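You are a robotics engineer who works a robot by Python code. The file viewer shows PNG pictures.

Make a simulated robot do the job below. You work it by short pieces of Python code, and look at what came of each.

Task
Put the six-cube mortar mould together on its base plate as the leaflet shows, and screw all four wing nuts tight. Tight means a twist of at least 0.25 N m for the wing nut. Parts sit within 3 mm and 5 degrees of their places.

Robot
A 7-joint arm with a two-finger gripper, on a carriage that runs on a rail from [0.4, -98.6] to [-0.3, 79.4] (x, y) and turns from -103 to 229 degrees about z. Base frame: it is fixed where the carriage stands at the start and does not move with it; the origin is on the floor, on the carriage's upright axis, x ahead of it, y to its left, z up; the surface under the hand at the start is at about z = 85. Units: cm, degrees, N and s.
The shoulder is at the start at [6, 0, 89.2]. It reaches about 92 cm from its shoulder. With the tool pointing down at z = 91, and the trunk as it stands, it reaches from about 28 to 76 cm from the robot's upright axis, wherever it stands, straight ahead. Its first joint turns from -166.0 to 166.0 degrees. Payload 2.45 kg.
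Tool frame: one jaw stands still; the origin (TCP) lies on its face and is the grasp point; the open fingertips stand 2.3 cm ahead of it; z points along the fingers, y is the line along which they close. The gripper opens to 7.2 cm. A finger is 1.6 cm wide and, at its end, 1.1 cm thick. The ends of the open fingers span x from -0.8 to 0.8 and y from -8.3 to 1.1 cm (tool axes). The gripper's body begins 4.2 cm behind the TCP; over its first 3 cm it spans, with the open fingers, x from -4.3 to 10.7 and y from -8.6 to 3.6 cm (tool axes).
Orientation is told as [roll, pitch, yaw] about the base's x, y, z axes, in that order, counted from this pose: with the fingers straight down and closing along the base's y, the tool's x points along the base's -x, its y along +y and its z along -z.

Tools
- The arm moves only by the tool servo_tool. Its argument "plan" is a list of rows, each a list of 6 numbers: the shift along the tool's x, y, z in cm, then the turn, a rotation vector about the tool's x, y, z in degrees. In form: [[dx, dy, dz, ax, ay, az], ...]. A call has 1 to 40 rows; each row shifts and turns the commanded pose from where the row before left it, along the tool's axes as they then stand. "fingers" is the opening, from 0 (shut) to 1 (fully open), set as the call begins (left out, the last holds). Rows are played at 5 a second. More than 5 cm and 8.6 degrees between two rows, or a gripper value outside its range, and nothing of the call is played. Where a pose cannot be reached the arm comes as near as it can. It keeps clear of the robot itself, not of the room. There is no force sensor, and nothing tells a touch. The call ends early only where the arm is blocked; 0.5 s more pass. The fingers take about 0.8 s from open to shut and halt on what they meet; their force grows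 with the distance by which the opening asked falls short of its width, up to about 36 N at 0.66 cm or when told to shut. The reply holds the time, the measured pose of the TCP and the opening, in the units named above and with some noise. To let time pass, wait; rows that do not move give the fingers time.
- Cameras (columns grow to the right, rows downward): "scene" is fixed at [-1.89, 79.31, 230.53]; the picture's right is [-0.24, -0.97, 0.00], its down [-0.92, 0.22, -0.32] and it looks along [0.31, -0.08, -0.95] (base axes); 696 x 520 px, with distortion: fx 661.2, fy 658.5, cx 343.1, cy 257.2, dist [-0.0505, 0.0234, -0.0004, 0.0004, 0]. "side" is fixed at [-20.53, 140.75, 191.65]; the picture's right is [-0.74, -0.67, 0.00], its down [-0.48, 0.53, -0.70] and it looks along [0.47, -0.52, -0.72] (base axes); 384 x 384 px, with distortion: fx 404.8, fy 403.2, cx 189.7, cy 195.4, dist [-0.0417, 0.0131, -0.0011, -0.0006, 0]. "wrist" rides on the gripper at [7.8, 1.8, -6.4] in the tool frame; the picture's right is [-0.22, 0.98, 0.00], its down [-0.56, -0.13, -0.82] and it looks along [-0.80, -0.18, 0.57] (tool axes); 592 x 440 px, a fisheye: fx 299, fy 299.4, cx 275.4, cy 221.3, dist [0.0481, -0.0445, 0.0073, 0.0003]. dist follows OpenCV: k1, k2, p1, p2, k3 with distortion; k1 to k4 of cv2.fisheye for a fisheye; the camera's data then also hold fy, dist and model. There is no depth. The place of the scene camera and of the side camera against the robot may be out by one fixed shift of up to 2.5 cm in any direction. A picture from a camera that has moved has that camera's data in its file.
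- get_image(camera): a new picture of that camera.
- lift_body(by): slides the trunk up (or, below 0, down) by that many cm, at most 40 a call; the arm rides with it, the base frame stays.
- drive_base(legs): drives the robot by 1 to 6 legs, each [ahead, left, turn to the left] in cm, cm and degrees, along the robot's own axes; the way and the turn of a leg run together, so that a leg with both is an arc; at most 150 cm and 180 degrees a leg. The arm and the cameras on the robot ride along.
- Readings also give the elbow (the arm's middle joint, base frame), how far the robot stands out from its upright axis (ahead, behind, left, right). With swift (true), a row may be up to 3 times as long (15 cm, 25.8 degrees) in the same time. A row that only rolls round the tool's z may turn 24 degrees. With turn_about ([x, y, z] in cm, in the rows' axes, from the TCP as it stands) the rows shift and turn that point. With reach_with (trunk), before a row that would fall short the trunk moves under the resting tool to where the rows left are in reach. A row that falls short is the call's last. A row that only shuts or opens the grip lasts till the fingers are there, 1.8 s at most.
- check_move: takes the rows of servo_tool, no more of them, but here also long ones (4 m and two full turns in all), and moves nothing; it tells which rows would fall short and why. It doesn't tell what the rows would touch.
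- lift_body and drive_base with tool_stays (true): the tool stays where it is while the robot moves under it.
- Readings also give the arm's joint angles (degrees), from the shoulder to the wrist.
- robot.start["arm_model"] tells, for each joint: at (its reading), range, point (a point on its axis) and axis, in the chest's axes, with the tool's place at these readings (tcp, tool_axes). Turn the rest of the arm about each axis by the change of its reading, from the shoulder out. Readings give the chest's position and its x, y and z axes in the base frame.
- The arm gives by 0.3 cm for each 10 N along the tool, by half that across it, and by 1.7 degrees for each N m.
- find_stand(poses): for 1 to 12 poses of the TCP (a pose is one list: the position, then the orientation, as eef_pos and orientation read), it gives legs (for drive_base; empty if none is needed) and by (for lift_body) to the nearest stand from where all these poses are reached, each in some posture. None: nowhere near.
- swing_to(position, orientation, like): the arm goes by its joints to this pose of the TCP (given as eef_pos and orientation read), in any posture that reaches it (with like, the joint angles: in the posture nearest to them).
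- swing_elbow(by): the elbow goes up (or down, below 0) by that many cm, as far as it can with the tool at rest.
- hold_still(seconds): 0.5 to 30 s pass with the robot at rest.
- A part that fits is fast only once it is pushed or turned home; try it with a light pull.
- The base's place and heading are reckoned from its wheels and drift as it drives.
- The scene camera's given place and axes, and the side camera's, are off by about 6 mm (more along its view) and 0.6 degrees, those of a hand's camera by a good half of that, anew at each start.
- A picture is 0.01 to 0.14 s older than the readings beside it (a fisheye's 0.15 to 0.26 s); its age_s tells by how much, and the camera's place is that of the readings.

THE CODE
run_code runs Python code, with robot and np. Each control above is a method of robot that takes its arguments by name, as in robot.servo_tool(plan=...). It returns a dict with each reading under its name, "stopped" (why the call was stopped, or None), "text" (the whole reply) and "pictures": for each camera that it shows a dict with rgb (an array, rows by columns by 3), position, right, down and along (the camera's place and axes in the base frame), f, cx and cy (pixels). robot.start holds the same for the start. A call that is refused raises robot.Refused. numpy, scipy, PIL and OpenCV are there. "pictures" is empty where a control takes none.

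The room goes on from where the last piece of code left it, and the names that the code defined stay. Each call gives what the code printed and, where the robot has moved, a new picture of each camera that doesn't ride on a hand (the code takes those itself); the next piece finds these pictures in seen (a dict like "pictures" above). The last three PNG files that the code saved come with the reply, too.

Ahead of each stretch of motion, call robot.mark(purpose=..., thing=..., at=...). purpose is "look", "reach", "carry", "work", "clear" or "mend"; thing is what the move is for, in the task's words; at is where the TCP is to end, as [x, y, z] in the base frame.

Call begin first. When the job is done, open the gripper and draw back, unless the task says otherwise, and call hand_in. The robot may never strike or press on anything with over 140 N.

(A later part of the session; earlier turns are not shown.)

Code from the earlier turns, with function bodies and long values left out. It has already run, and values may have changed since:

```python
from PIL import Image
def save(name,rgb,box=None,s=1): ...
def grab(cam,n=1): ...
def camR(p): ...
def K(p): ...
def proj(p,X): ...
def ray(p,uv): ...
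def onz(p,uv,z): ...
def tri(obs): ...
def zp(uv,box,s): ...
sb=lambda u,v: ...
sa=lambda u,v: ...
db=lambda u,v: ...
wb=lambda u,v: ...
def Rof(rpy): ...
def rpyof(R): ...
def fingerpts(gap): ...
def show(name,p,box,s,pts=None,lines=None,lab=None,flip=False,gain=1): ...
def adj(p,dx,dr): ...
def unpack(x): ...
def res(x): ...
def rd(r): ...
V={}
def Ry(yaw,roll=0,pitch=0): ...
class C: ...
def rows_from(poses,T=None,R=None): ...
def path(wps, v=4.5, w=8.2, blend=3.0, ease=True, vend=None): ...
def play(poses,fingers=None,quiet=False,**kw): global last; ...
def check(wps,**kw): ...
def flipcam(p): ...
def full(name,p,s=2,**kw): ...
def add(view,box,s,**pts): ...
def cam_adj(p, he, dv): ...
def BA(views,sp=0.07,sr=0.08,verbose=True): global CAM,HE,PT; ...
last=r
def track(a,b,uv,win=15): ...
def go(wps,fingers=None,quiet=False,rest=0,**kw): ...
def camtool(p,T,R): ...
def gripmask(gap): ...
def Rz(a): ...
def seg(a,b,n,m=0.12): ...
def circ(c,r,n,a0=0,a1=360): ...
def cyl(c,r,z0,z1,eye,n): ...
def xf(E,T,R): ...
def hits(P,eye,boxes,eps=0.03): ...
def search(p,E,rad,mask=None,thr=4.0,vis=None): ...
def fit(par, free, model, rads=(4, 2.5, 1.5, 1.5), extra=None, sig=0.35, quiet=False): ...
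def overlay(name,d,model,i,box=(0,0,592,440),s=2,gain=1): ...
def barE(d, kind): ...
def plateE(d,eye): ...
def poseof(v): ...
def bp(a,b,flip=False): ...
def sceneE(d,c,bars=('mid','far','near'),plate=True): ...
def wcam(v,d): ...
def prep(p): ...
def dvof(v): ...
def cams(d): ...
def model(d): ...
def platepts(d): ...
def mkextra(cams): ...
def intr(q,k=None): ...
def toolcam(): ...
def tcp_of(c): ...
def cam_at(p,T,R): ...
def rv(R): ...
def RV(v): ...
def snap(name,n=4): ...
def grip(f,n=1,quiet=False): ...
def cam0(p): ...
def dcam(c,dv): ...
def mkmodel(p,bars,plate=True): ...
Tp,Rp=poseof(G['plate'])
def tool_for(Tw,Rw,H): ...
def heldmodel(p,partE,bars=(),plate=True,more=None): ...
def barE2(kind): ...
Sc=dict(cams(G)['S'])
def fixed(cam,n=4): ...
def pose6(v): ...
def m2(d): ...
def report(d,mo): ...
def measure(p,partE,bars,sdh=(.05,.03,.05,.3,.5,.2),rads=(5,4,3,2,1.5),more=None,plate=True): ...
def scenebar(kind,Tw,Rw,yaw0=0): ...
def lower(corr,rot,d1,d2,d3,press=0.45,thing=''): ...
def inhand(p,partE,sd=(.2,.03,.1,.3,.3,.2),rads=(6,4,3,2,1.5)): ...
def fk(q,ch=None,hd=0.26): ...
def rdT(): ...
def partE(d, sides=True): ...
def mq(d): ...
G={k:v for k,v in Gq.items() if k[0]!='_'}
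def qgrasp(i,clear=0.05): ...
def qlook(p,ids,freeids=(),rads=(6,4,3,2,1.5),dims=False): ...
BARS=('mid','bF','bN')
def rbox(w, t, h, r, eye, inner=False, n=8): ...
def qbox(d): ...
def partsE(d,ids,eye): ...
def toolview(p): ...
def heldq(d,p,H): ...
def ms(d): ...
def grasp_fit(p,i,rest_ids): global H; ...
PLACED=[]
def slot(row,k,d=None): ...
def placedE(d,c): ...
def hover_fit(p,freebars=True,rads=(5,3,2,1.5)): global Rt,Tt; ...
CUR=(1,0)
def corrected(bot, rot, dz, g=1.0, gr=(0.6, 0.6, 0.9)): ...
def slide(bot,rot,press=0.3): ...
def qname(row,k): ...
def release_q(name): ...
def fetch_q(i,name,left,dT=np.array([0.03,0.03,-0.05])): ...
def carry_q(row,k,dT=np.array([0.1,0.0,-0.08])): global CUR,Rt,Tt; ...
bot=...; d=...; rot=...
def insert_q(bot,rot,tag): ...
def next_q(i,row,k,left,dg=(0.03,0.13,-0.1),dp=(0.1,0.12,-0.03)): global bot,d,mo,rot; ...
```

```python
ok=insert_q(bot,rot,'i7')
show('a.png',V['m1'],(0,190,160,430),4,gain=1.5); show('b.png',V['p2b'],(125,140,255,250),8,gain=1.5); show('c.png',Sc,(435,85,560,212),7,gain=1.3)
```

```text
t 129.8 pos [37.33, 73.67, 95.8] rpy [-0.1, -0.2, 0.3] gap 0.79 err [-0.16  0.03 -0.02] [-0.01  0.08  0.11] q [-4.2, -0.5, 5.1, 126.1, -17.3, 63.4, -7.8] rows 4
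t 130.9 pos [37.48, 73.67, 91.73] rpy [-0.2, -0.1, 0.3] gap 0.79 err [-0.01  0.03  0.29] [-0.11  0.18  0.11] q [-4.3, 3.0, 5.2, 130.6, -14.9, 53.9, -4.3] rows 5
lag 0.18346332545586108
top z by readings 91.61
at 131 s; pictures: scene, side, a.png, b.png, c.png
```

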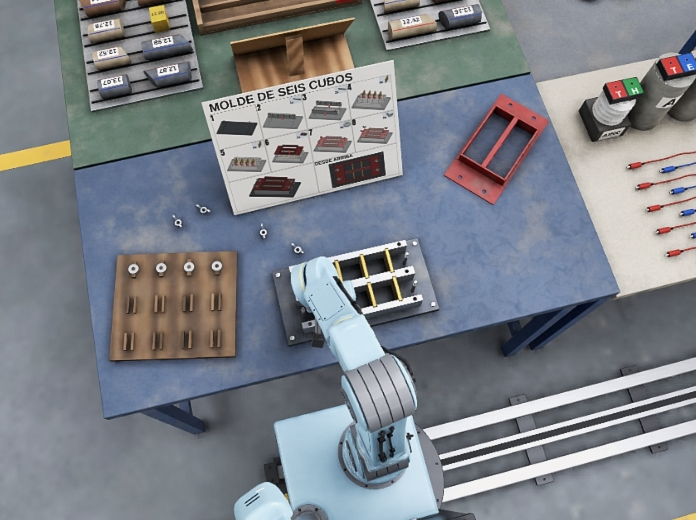

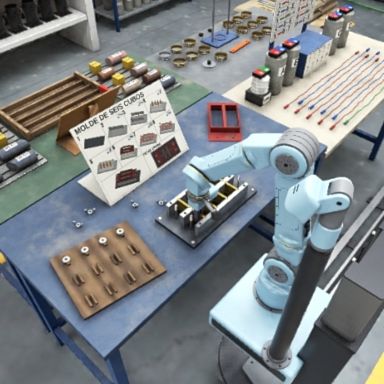

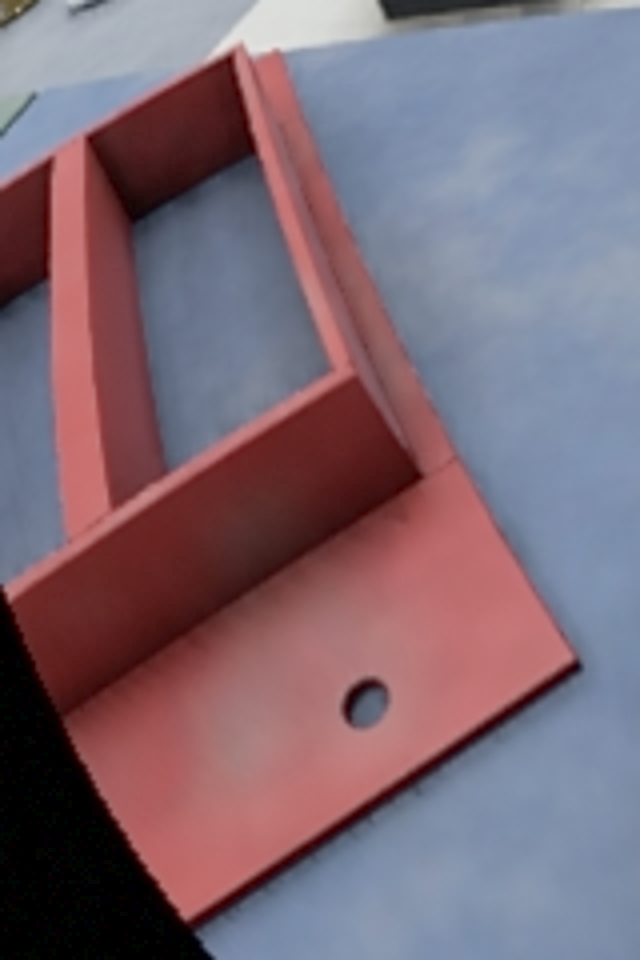

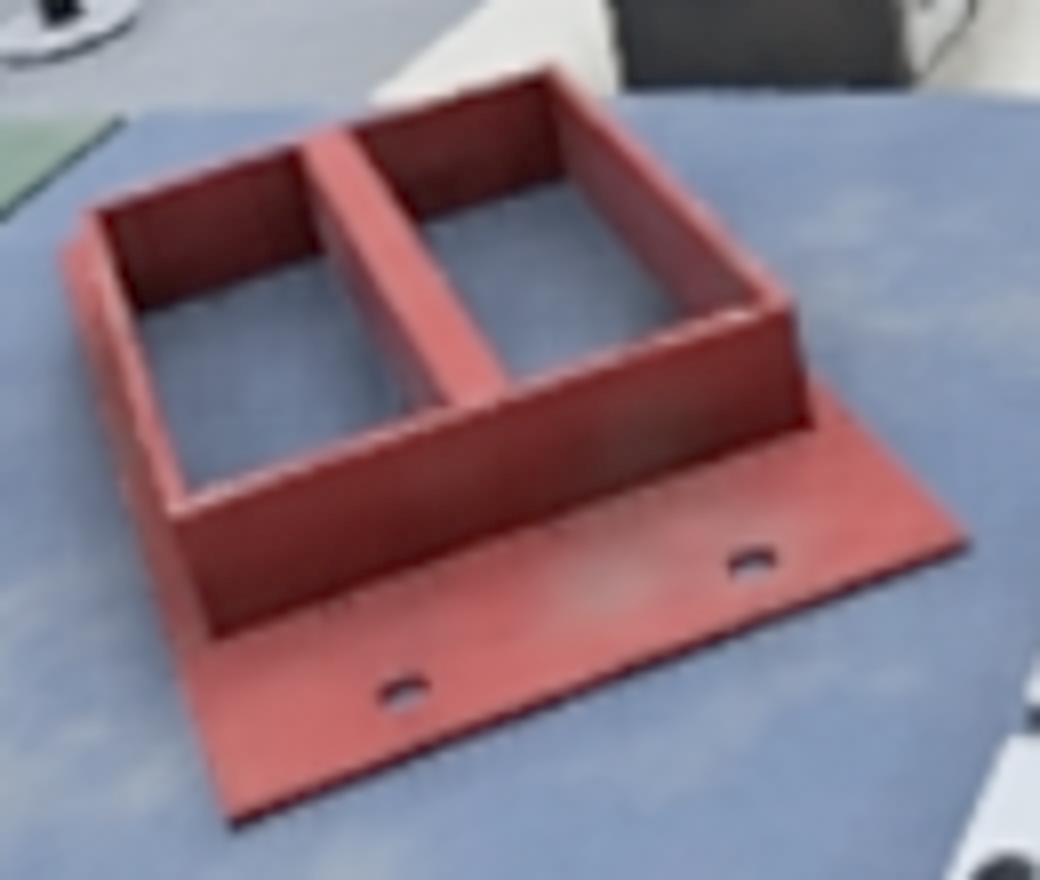

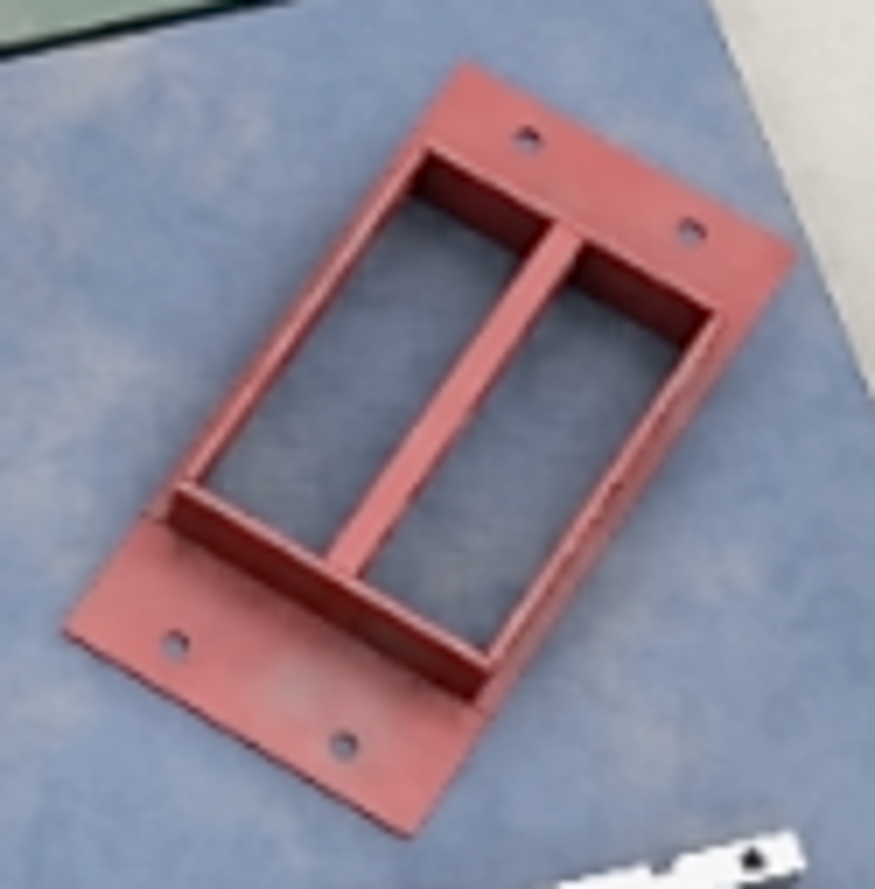

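```python
def frameE(d):
    # local: y along, z=0 top of the flange
    W,L,w,l,t,h,rb,ft=d['fW']/2,d['fL']/2,d['fw']/2,d['fl']/2,d['fwt'],d['fh'],d['frb']/2,d['ft']; E=[]
    for s in(-1,1):
        E+=[seg([-W,s*L,0],[W,s*L,0],14,0.04),seg([s*W,-L,0],[s*W,L,0],24,0.02),seg([s*rb,-l,h],[s*rb,l,h],24,0.03)]
        E+=[seg([-w-t,s*(l+t),h],[w+t,s*(l+t),h],12,0.05),seg([s*(w+t),-l,h],[s*(w+t),l,h],14,0.04),seg([s*w,-l,h],[s*w,l,h],14,0.04),seg([-w-t,s*(l+t),0],[w+t,s*(l+t),0],10,0.05)]
        for s2 in(-1,1):
            E+=[circ([s*d['sx'],s2*d['sy'],0],d['frh'],10),seg([s2*rb,s*l,h],[s2*w,s*l,h],5,0.12),seg([s2*rb,s*l,-ft],[s2*w,s*l,-ft],5,0.12)]
        E+=[seg([s*w,-l,-ft],[s*w,l,-ft],14,0.04),seg([s*rb,-l,-ft],[s*rb,l,-ft],14,0.04)]
    B=[([-rb,-l,-ft],[rb,l,h])]
    for s in(-1,1):
        B+=[([min(s*w,s*(w+t)),-l-t,-ft],[max(s*w,s*(w+t)),l+t,h]),([-w-t,min(s*l,s*(l+t)),-ft],[w+t,max(s*l,s*(l+t)),h]),([-W,min(s*l,s*L),-ft],[W,max(s*l,s*L),0]),([min(s*w,s*W),-L,-ft],[max(s*w,s*W),L,0])]
    return (np.vstack(E),*B)
hs=onz(Sc,[sb(800,387),sb(896,445),sb(1002,99),sb(1094,152)],85.7); v=(hs[0]+hs[1]-hs[2]-hs[3])/2
G.update(fW=14.0,fL=29.6,fw=11.8,fl=16.6,fwt=0.4,fh=3.0,frb=1.3,ft=0.35,frh=0.5,frame=np.r_[hs.mean(0),np.degrees(np.arctan2(v[1],v[0]))-90])
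FC=[wcam(v,G) for v in('m1','p2b','p1','w0')]+[Sc]
def mf(d):
    e,*B=frameE(d); T,R=poseof(d['frame']); E=xf(e,T,R); return [(c,E,[(T,R,*b) for b in B],c.get('mask')) for c in FC]
d=fit(G,dict(fW=.3,fL=.5,fw=.3,fl=.4,fwt=.1,fh=.4,frb=.3,ft=.1,frh=.1,frame=np.array([.3,.3,.2,1])),mf,rads=(4,3,2,1.5,1.2))
overlay('a.png',d,mf,0,(0,190,160,430),4,gain=1.3); overlay('b.png',d,mf,1,(125,140,255,250),7,gain=1.3)
```

```text
[(163, 0.23), (231, 0.23), (231, 0.3), (184, 0.2), (262, 0.18)]
  fW 14.178 +- 0.016
  fL 28.517 +- 0.022
  fw 11.728 +- 0.014
  fl 17.115 +- 0.024
  fwt 0.004 +- 0.009
  fh 2.651 +- 0.011
  frb 1.18 +- 0.013
  ft 0.494 +- 0.016
  frh 0.483 +- 0.008
  frame [68.651, 20.724, 85.891, 41.771] +- [0.009, 0.009, 0.013, 0.028]
at 131 s; pictures: a.png, b.png
```

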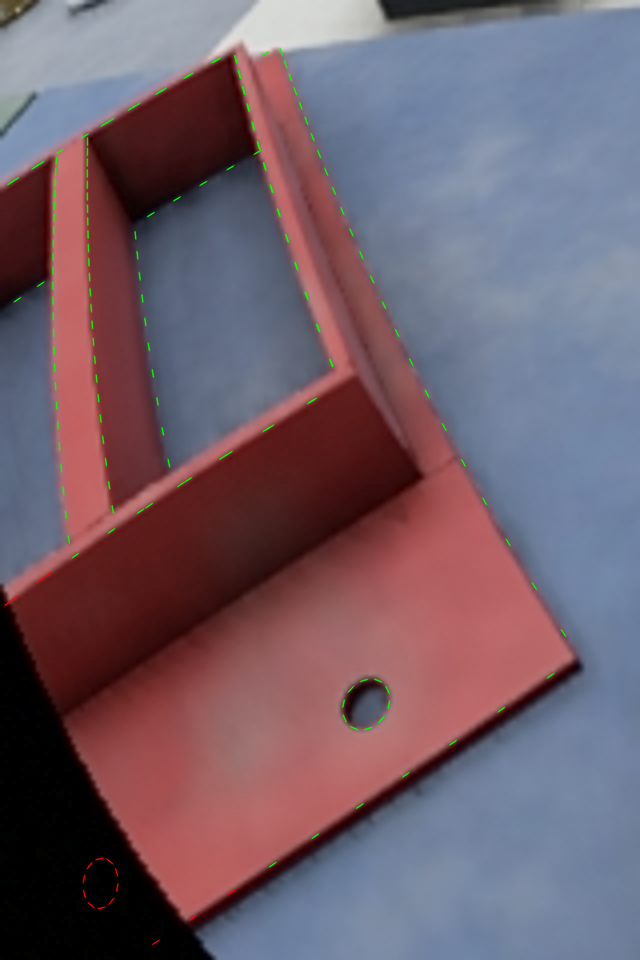

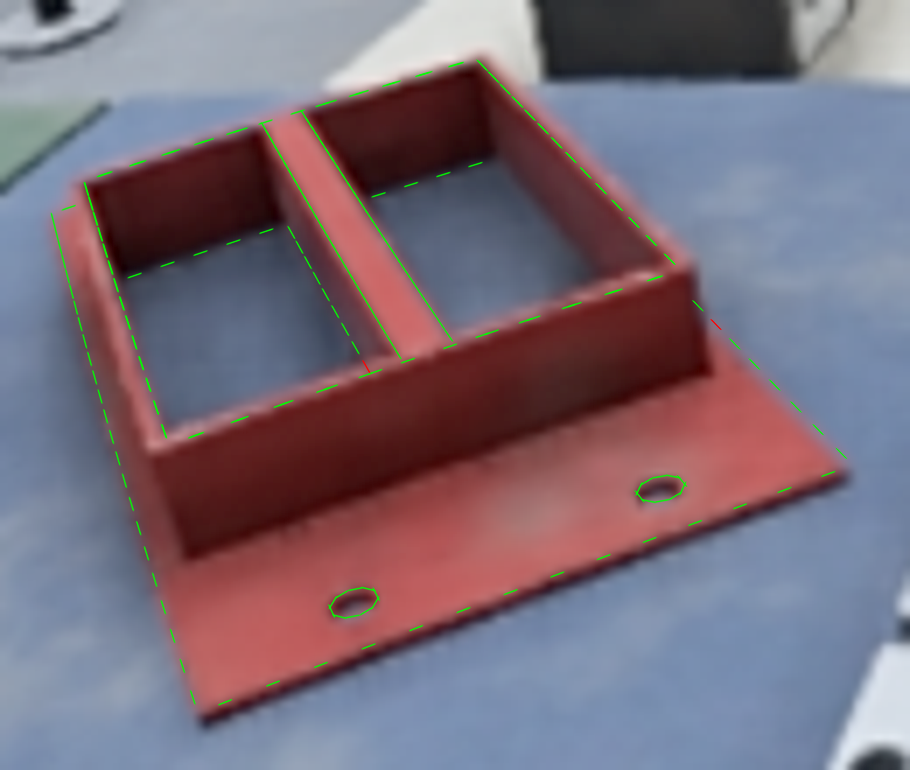

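```python
G.update(fW=14.2,fL=28.55,fw=11.75,fl=16.7,fwt=0.35,fh=2.62,frb=1.2,ft=0.45,frh=0.49,frame=d['frame'])
d=fit(G,dict(fW=.1,fL=.1,fw=.1,fl=.2,fwt=.03,fh=.1,frb=.05,ft=.05,frh=.05,frame=np.array([.1,.1,.1,.3])),mf,rads=(1.5,1.2,1.0))
G={k:v for k,v in d.items() if k[0]!='_'}
release_q(qname(*CUR)); PLACED.append(CUR)
Tf_,Rf_=poseof(G['frame']); Rg=Ry(G['frame'][3]-90); Tg=Tf_+[0,0,G['fh']]+Rg[:,1]*(0.6+0.07+0.06)
t=C.T+C.R[:,1]*0.15
go([(t+[0,0,3.5],C.R),(t+[3,-0.5,8],Ry(-12))],blend=1.2)
robot.mark(purpose='reach',thing='top frame',at=Tg.tolist())
def drive(dy):
    global last,CH,HD
    a=np.array(last['robot x, y, heading']); r=robot.drive_base(legs=[[-0.004*dy,dy,0]]); rd(r); b=np.array(r['robot x, y, heading']); last=r
    print(r['robot x, y, heading'],r['chest position'],r['chest axes'])
    Rd=Rz(b[2]-a[2]); C.T=np.r_[b[:2],0]+Rd@(C.T-np.r_[a[:2],0]); C.R=Rd@C.R
    CH=np.r_[r['chest position'][:2],89.2]; HD=np.degrees(r['chest axes'][0][1]); print('read-cmd',np.array(r['eef_pos'])-C.T)
def rdT():
    t,_=fk(last['joint angles'],CH,HD); return 0.6*t+0.4*np.array(last['eef_pos'])
drive(-28)
check([(Tg+[0,0,6],Rg),(Tg,Rg),(Tg+[0,0,10],Rg),(Tp+[0.7,0,12],Ry(-90)),(Tp+[0.7,0,7.5],Ry(-90))])
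```

```text
[(169, 0.3), (246, 0.17), (245, 0.33), (177, 0.23), (276, 0.18)]
  fW 14.157 +- 0.015
  fL 28.502 +- 0.024
  fw 11.737 +- 0.013
  fl 16.56 +- 0.021
  fwt 0.429 +- 0.01
  fh 2.785 +- 0.009
  frb 1.184 +- 0.012
  ft 0.354 +- 0.015
  frh 0.487 +- 0.007
  frame [68.746, 20.629, 85.772, 41.708] +- [0.008, 0.008, 0.009, 0.028]
t 132.9 pos [40.45, 73.34, 99.92] rpy [0.3, 0.1, -12.2] gap 1.91 err [-0.04 -0.1   0.1 ] [ 0.31  0.03 -0.2 ] q [-3.6, 1.0, 4.3, 116.4, -20.3, 73.6, -0.4] rows 4
t 135.0 pos [40.46, 44.97, 100.01] rpy [0.3, 0.1, -11.9] gap 1.91 q [-3.6, 1.0, 4.4, 116.5, -20.2, 73.5, -0.3] stop None
[-0.11, 39.72, 0.3] [-0.29, 39.67, 89.15] [[1.0, 0.0061, 0.0], [-0.0061, 1.0, 0.0001], [0.0, -0.0001, 1.0]]
read-cmd [-0.06  0.3   0.19]
every row is in reach
at 135 s; pictures: scene, side
```

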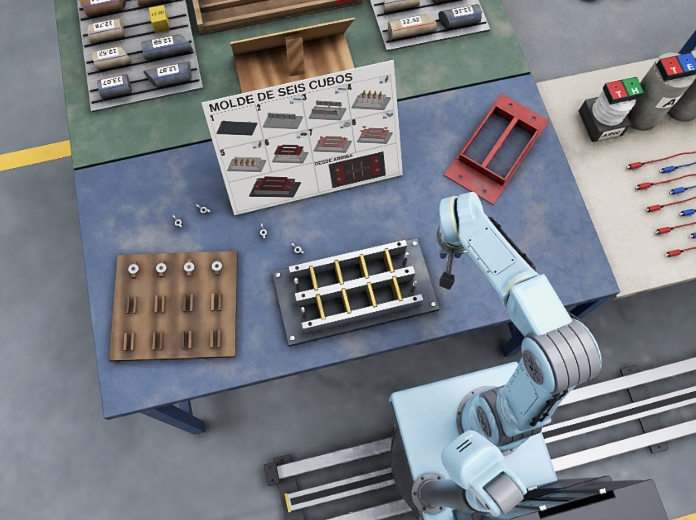

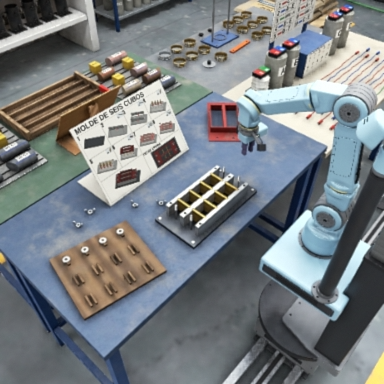

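```python
C.T=rdT()+[0.04,0.05,-0.1]; C.R=Ry(-11.75)
G.update(fW=14.18,fL=28.55,fw=11.76,fl=16.58,fwt=0.41,fh=2.78,frb=1.2,ft=0.38,frh=0.49)
r=go([(Tg+[-5,5,7],Ry(-44)),(Tg+Rg[:,1]*0.4+[0,0,3.8],Rg)],fingers=0.38,blend=2,vend=0.7,rest=2)
p=snap('f0')
def framelook(p,dv0=np.zeros(6),rads=(12,8,5,3,2,1.5),sd=0.3):
    c0=cam0(p)
    def mo(d):
        c=dcam(c0,d['dv']); e,*B=frameE(d); T,R=poseof(d['frame']); return [(c,xf(e,T,R),[(T,R,*b) for b in B],p['mask'])]
    d=fit(dict(G,dv=dv0),dict(dv=np.array([sd]*3+[.25]*3)),mo,rads=rads); Ta,Ra=tcp_of(mo(d)[0][0])
    print('tcp',Ta,rpyof(Ra),'cmd-act',C.T-Ta,'rd-act',rdT()-Ta); return d,mo,Ta,Ra
d,mo,Ta,Ra=framelook(p); overlay('a.png',d,mo,0,(0,110,592,440),2)
```

```text
t 137.7 pos [69.59, 21.18, 92.22] rpy [0.2, 0.3, -48.5] gap 2.72 err [ 0.   -0.2  -0.14] [ 0.36  0.05 -0.21] q [13.3, 50.6, -8.4, 49.2, -22.5, 96.7, -0.3] rows 13
[(112, 0.28)]
  dv [-0.356, 0.008, -0.006, -0.07, -0.392, 0.382] +- [0.02, 0.018, 0.013, 0.065, 0.06, 0.048]
tcp [69.32 21.2  92.25] [  0.45  -0.01 -48.12] cmd-act [0.27 0.18 0.11] rd-act [0.15 0.04 0.03]
at 138 s; pictures: scene, side, a.png
```

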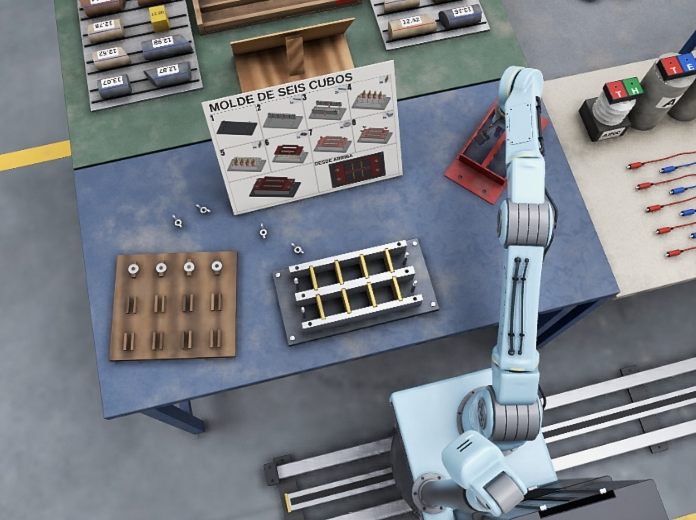

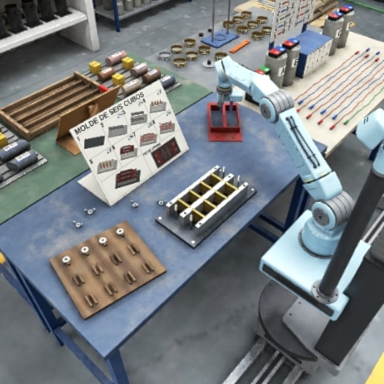

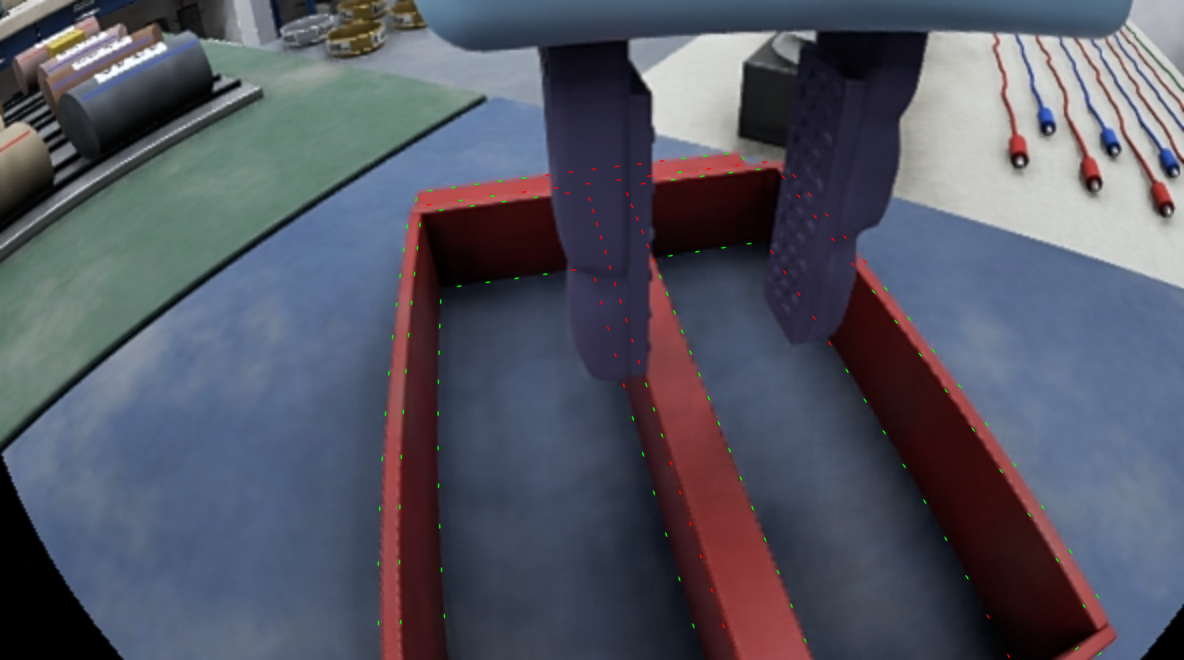

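```python
Tf_,Rf_=poseof(G['frame']); Rg=Ry(G['frame'][3]-90); Tg=Tf_+[0,0,G['fh']-0.1]+Rg[:,1]*(0.6+0.06+0.07)
dT=C.T-Ta; dR=RV(0.6*rv(C.R@Ra.T)); dvf0=d['dv'].copy()
r=go([(Tg+dT+Rg[:,1]*0.25+[0,0,1.8],dR@Rg),(Tg+dT,dR@Rg)],v=1.5,blend=0.6,vend=0.6)
r=grip(0,2); p=snap('f1')
c0a,c0b=cam0(V['f0']),cam0(V['f1'])
def mo(d):
    e,*B=frameE(d); T,R=poseof(d['frame']); E=xf(e,T,R); B=[(T,R,*b) for b in B]
    return [(dcam(c0b,d['dv']),E,B,V['f1']['mask']),(dcam(c0a,d['dv2']),E,B,V['f0']['mask'])]+[(c,E,B,c.get('mask')) for c in FC]
dv0=np.r_[rdT()-[0.15,0.04,0.03]-p['T'],0,-0.2,0.2]
d=fit(dict(G,dv=dv0,dv2=dvf0),dict(dv=np.array([.2]*3+[.25]*3),dv2=np.array([.2]*3+[.25]*3),fW=.05,fL=.05,fw=.05,fl=.05,fwt=.02,fh=.05,frb=.02,ft=.03,frame=np.array([.05,.05,.05,.1])),mo,rads=(5,3,2,1.5))
Ta,Ra=tcp_of(mo(d)[0][0]); Tf_,Rf_=poseof(d['frame']); H=dict(T=(Tf_-Ta)@Ra,R=Ra.T@Rf_); print(Ta,H['T'],rv(H['R']@Ry(-90)))
overlay('a.png',d,mo,0,(0,110,592,440),2); df=d
```

```text
t 138.8 pos [69.53, 21.09, 88.51] rpy [0.2, 0.3, -48.5] gap 2.72 err [-0.03 -0.2  -0.05] [ 0.53 -0.16 -0.1 ] q [13.4, 51.5, -7.8, 54.2, -19.5, 89.1, 2.5] rows 3
t 140.1 pos [69.52, 21.09, 88.51] rpy [-0.1, 0.0, -48.5] gap 1.16 err [-0.04 -0.2  -0.05] [ 0.11 -0.13 -0.1 ] q [13.2, 51.4, -8.0, 54.3, -19.8, 89.0, 2.7] rows 2
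[(95, 0.13), (121, 0.14), (169, 0.31), (258, 0.2), (249, 0.36), (195, 0.27), (310, 0.26)]
  dv [-0.182, -0.179, -0.001, -0.032, -0.043, 0.078] +- [0.03, 0.03, 0.011, 0.049, 0.06, 0.045]
  dv2 [-0.254, -0.064, -0.033, -0.038, -0.24, 0.369] +- [0.032, 0.033, 0.017, 0.073, 0.065, 0.054]
  fW 14.152 +- 0.014
  fL 28.509 +- 0.019
  fw 11.754 +- 0.011
  fl 16.617 +- 0.018
  fwt 0.361 +- 0.004
  fh 2.765 +- 0.008
  frb 1.17 +- 0.007
  ft 0.357 +- 0.01
  frame [68.741, 20.638, 85.772, 41.709] +- [0.007, 0.007, 0.009, 0.026]
[69.35 20.91 88.52] [ 0.2  -0.64  2.74] [-0.09  0.05 -0.13]
at 140 s; pictures: scene, side, a.png
```

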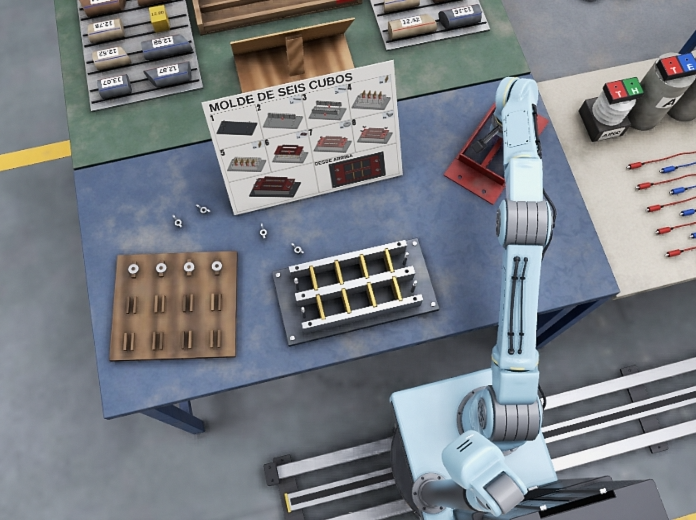

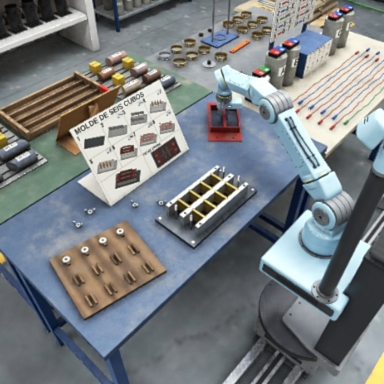

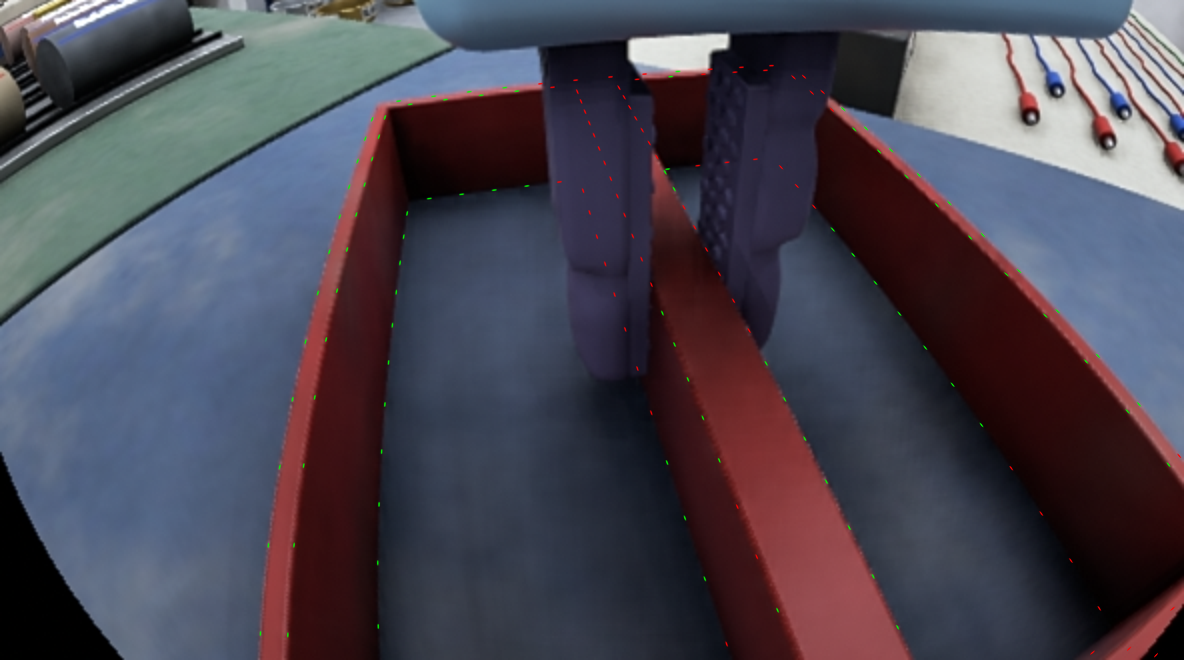

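```python
for k in('fW','fL','fw','fl','fwt','fh','frb','ft','frame'): G[k]=df[k]
Tt=Tp+[0,0,4.92+G['ft']]; Rt=Rp.copy()
Th,Rh=tool_for(Tp+[0,0,6.93+0.8+G['ft']],Rt,H); Tf,_=tool_for(Tt,Rt,H); dT=np.array([0.1,0.1,0.05])
robot.mark(purpose='carry',thing='top frame',at=Tf.tolist())
t=C.T.copy()
r=go([(t+[0,0,4],C.R),(t+[-5,5,9.5],Ry(-53)),(np.array([44,56,100.3]),Ry(-85)),(Th+dT+[0,0,2.2],Rh),(Th+dT,Rh)],v=3.8,blend=2,vend=0.5,rest=2)
p=snap('f2')
def placedE2(d,c):
    E=[np.zeros((0,6))];B=[]
    for row,k in PLACED:
        T,R=slot(row,k,d); B.append((T,R,*qbox(d)))
        for s in(-1,1): E.append(xf(seg([-2.4,s*0.36,-.04],[2.4,s*0.36,-.04],5),T,R))
    return np.vstack(E),B
def frame_hover(p,dv0,rads=(8,5,3,2,1.5),sd=0.25):
    mo=heldmodel(p,frameE,BARS,True,placedE2)
    d=fit(dict(G,dv=dv0,dh=np.zeros(6)),dict(dv=np.array([sd]*3+[.25]*3),dh=np.array([.04,.03,.04,.3,.5,.2])),mo,rads=rads,quiet=True)
    Ta,Ra,Hn=report(d,mo); print('rd-act',rdT()-Ta,'sd',d['_sd']['dv'],d['_sd']['dh']); return d,mo,Ta,Ra,Hn
d,mo,Ta,Ra,Hn=frame_hover(p,np.r_[rdT()-p['T'],0,0,0])
overlay('a.png',d,mo,0,(0,110,592,440),2); overlay('b.png',d,mo,1,(0,110,592,440),2)
```

```text
t 144.2 pos [41.63, 64.0, 97.67] rpy [0.1, 0.4, -90.2] gap 1.16 err [ 0.09 -0.27  0.05] [ 0.45 -0.19 -0.19] q [-38.3, 13.1, -5.3, 105.4, -18.3, 72.1, 102.9] rows 20
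[(128, 0.21), (101, 0.19)] tcp [41.79 64.05 97.7 ] [  0.05   0.18 -90.22] cmd-act [-0.26  0.21 -0.08] part rel target [ 0.36 -0.1   2.94] [ 0.27 -0.15 -0.22] dh [ 0.   -0.   -0.   -0.01  0.04  0.  ]
rd-act [-0.26  0.04 -0.05] sd [0.02 0.01 0.02 0.06 0.08 0.03] [0.02 0.   0.   0.05 0.05 0.03]
at 144 s; pictures: scene, side, a.png, b.png
```

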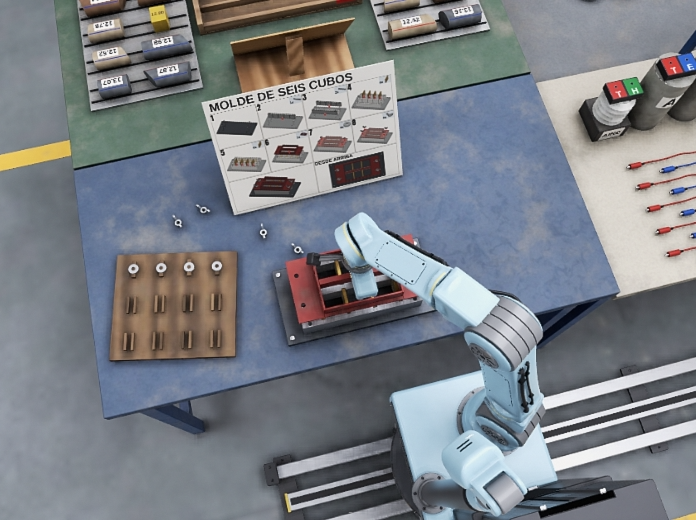

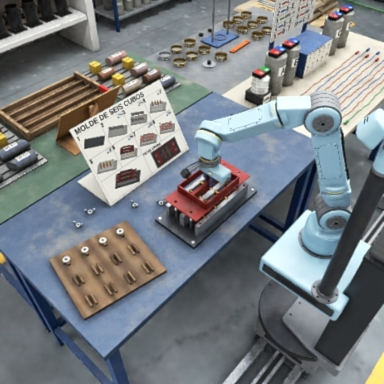

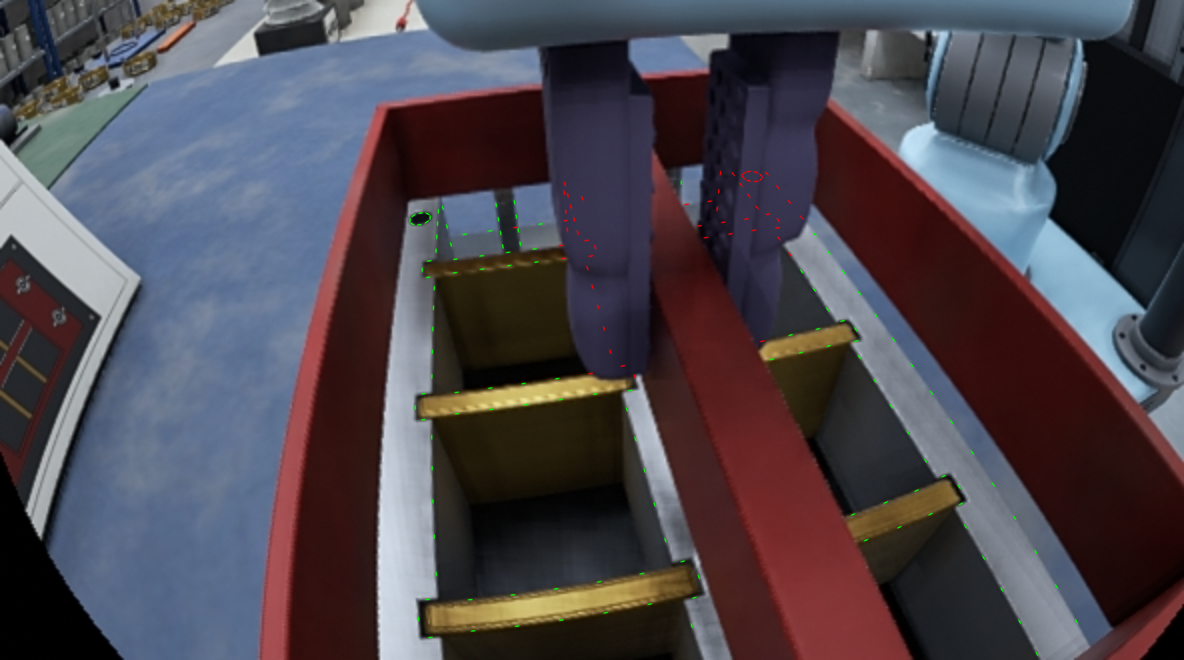

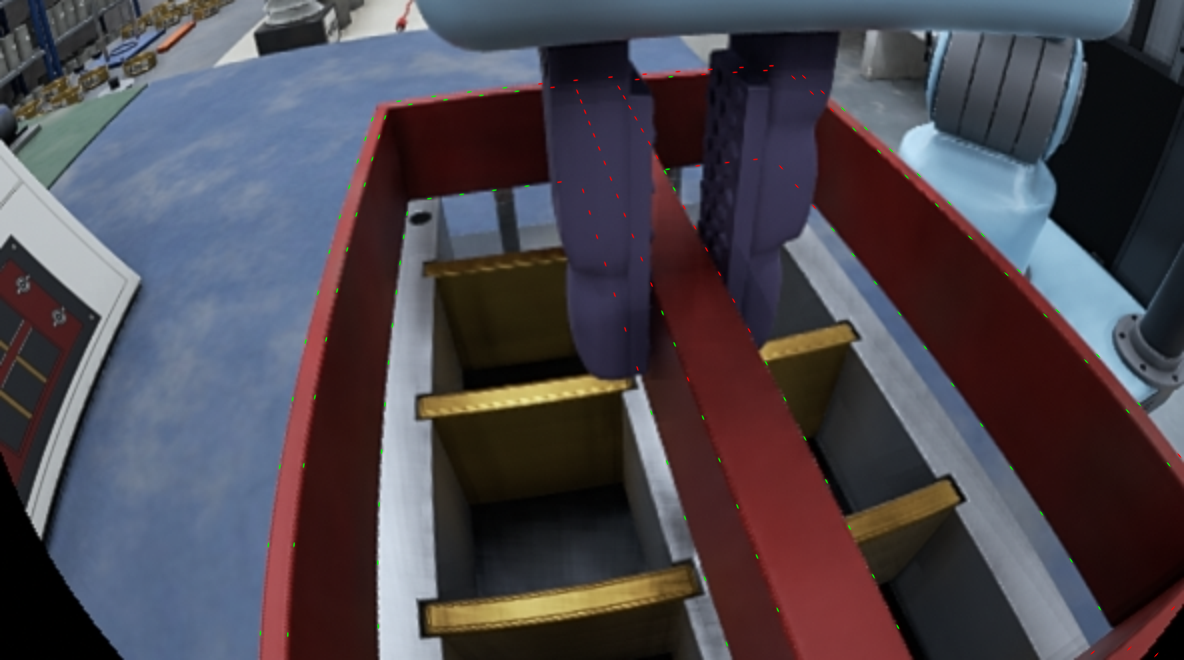

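```python
def frame_corr(d,Ta,Ra,Hn,dz,g=0.9):
    Tw=Ta+Ra@Hn['T']; rot=rv(Ra@Hn['R']@Rt.T); e=Tw-Tt; P=C.T+C.R@Hn['T']; dR=RV(-0.8*rot)
    return P+dR@(C.T-P)+[-g*e[0],-g*e[1],dz],dR@C.R
T1,R1=frame_corr(d,Ta,Ra,Hn,-0.55); dvp=d['dv'].copy()
go([(T1,R1)],v=0.35,vend=0.3,rest=2)
p=snap('f3'); d,mo,Ta,Ra,Hn=frame_hover(p,np.r_[rdT()-[-0.26,0.04,-0.05]-p['T'],0,0,0],rads=(5,3,2,1.5),sd=0.15)
Sn=fixed('scene')
def m2(dd):
    T,R=pose6(dd['b']); e,*B=frameE(dd); e=e[(e[:,1]>8)|(e[:,0]<-5.5)]; return [(Sn,xf(e,T,R),[(T,R,*b) for b in B],None)]
Tw=Ta+Ra@Hn['T']; Rw=Ra@Hn['R']
d2=fit(dict(G,b=np.r_[Tw,rv(Rw)]),dict(b=np.array([.2,.2,.03,.1,.1,.5])),m2,rads=(1.5,1.2,1),quiet=True); print(d2['_fit'],d2['b'][:3]-Tt,d2['b'][5]-G['plate'][3])
overlay('a.png',d2,m2,0,(270,225,445,345),7)
```

```text
t 145.1 pos [41.28, 64.21, 97.2] rpy [-0.4, 0.0, -90.1] gap 1.16 err [ 0.06 -0.16  0.13] [ 0.27  0.19 -0.27] q [-38.6, 13.4, -5.2, 105.6, -18.3, 72.1, 103.3] rows 4
[(117, 0.19), (103, 0.2)] tcp [41.49 64.21 97.23] [ -0.47  -0.24 -90.23] cmd-act [-0.27  0.16 -0.16] part rel target [0.03 0.03 2.47] [-0.16  0.41 -0.23] dh [-0.01  0.   -0.    0.02  0.02 -0.  ]
rd-act [-0.22  0.09  0.04] sd [0.02 0.01 0.01 0.06 0.08 0.03] [0.02 0.   0.   0.05 0.05 0.03]
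[(120, 0.2)] [ 0.01 -0.05  2.47] -0.5195107638325771
at 145 s; pictures: scene, side, a.png
```

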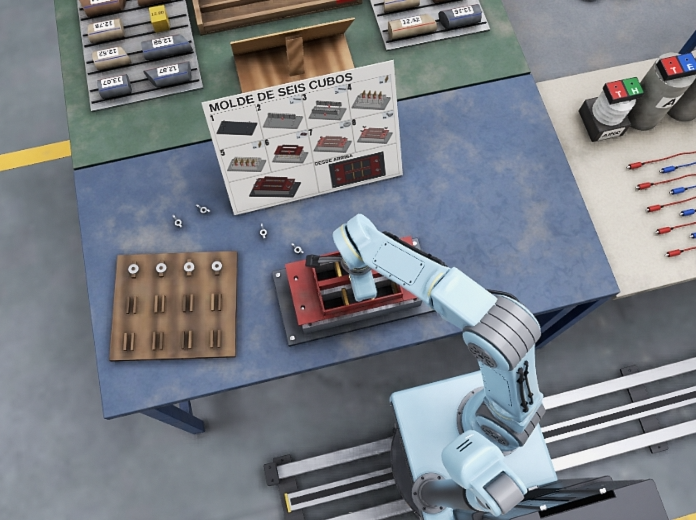

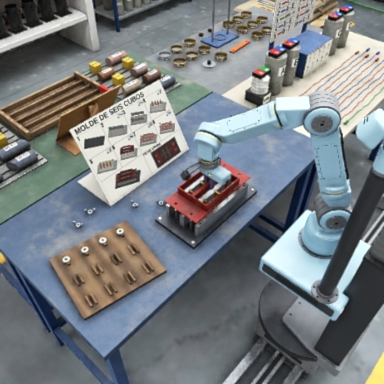

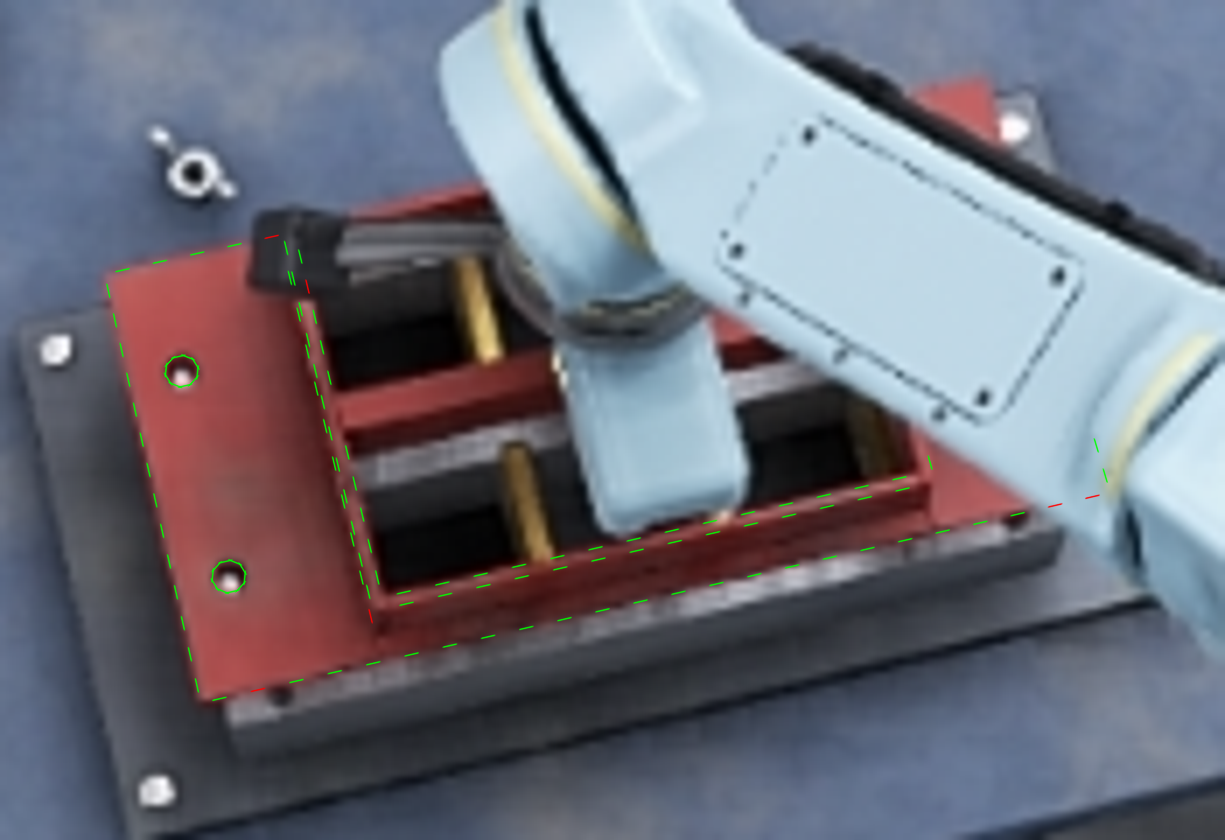

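```python
P=C.T+C.R@Hn['T']; dR=RV([0.1,-0.25,0.33]); R1=dR@C.R; T1=P+dR@(C.T-P)+[-0.02,-0.01,0]
z0=rdT()[2]-C.T[2]
play([(T1+[0,0,-0.12],R1),(T1+[0,0,-0.3],R1),(T1+[0,0,-0.55],R1),(T1+[0,0,-0.85],R1),(T1+[0,0,-1.15],R1)])
lag=rdT()[2]-C.T[2]-z0; print('lag',lag)
if lag<0.25:
    go([(C.T+[0,0,-(2.47-1.15+0.35)],R1)],v=0.6,vend=0.3,rest=2); print('lag',rdT()[2]-C.T[2]-z0)
p=snap('f4'); d,mo,Ta,Ra,Hn=frame_hover(p,np.r_[rdT()-[-0.22,0.09,0.0]-p['T'],0,0,0],rads=(5,3,2,1.5),sd=0.15)
overlay('a.png',d,mo,0,(0,110,592,440),2)
```

```text
t 146.6 pos [41.41, 64.23, 96.01] rpy [0.0, -0.1, -89.8] gap 1.16 err [ 0.22 -0.13  0.09] [ 0.07  0.04 -0.3 ] q [-38.6, 14.0, -5.1, 107.1, -17.7, 69.3, 104.0] rows 5
lag -0.07160651904359838
t 147.7 pos [41.46, 64.24, 94.84] rpy [0.0, 0.0, -89.8] gap 1.16 err [ 0.27 -0.12  0.59] [ 0.17  0.04 -0.3 ] q [-38.6, 14.8, -5.1, 108.3, -16.7, 66.9, 104.7] rows 5
lag 0.39811958871966624
[(47, 0.22), (101, 0.18)] tcp [41.56 64.18 94.91] [ -0.1   -0.45 -89.85] cmd-act [-0.38  0.18 -0.66] part rel target [0.12 0.01 0.15] [-0.41  0.1   0.03] dh [ 0.02 -0.   -0.    0.09 -0.02  0.13]
rd-act [-0.21  0.14 -0.07] sd [0.03 0.02 0.03 0.12 0.12 0.07] [0.02 0.   0.   0.05 0.05 0.03]
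at 148 s; pictures: scene, side, a.png
```

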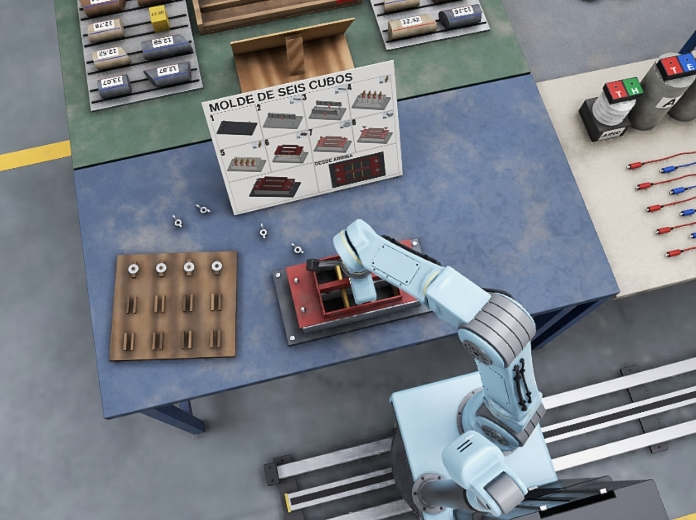

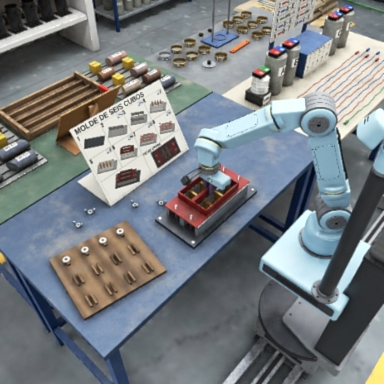

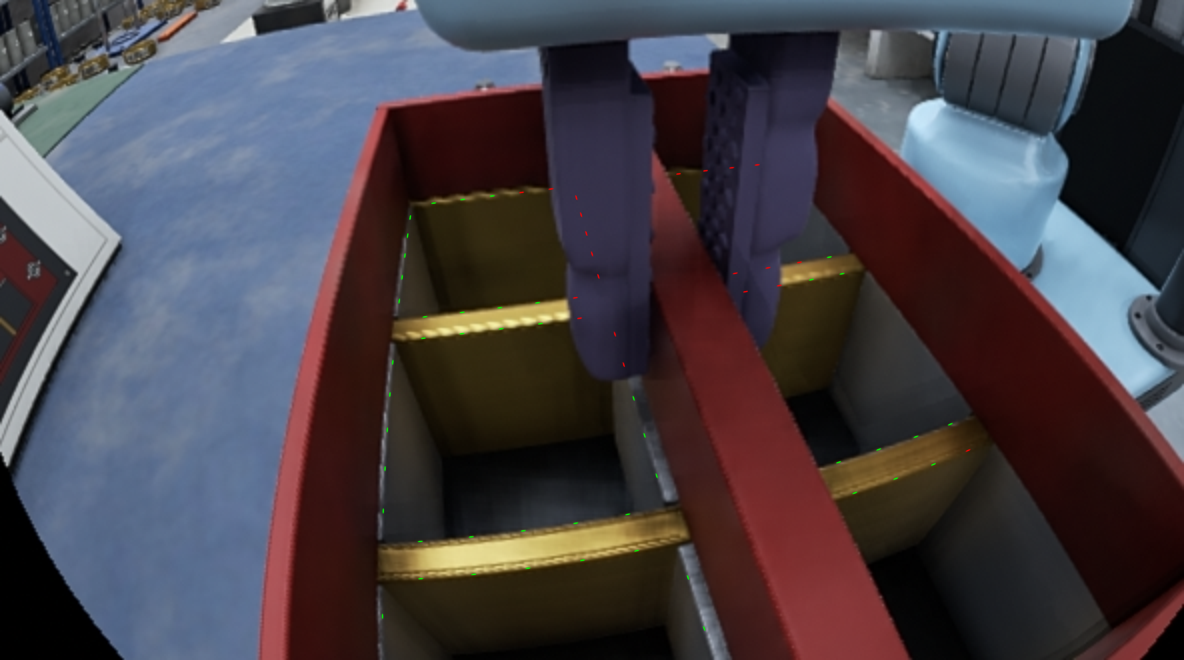

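```python
G['frame2']=np.r_[Tt+[0.06,0,0.06],G['plate'][3]]
def tile(name,items,s,gain=1.6):
    ims=[]
    for p,box in items:
        im=np.array(Image.fromarray(p['rgb']).crop(box).resize(((box[2]-box[0])*s,(box[3]-box[1])*s),Image.BICUBIC)); ims.append((255*(im/255.)**(1/gain)).astype(np.uint8))
    Image.fromarray(np.hstack(ims)).save(name)
tile('a.png',[(V['d1'],(455,215,515,275)),(V['m1'],(410,230,470,290)),(V['a0'],(367,235,427,295))],8,2.0)
tile('b.png',[(V['a0'],(275,245,335,305)),(V['a1'],(170,195,230,255)),(V['g1'],(170,195,230,255))],8,1.4)
tile('c.png',[(V['a1'],(450,145,510,205)),(V['a1'],(210,125,270,185)),(V['h2'],(110,215,170,275))],8,1.2)
```

```text
at 148 s; pictures: a.png, b.png, c.png
```

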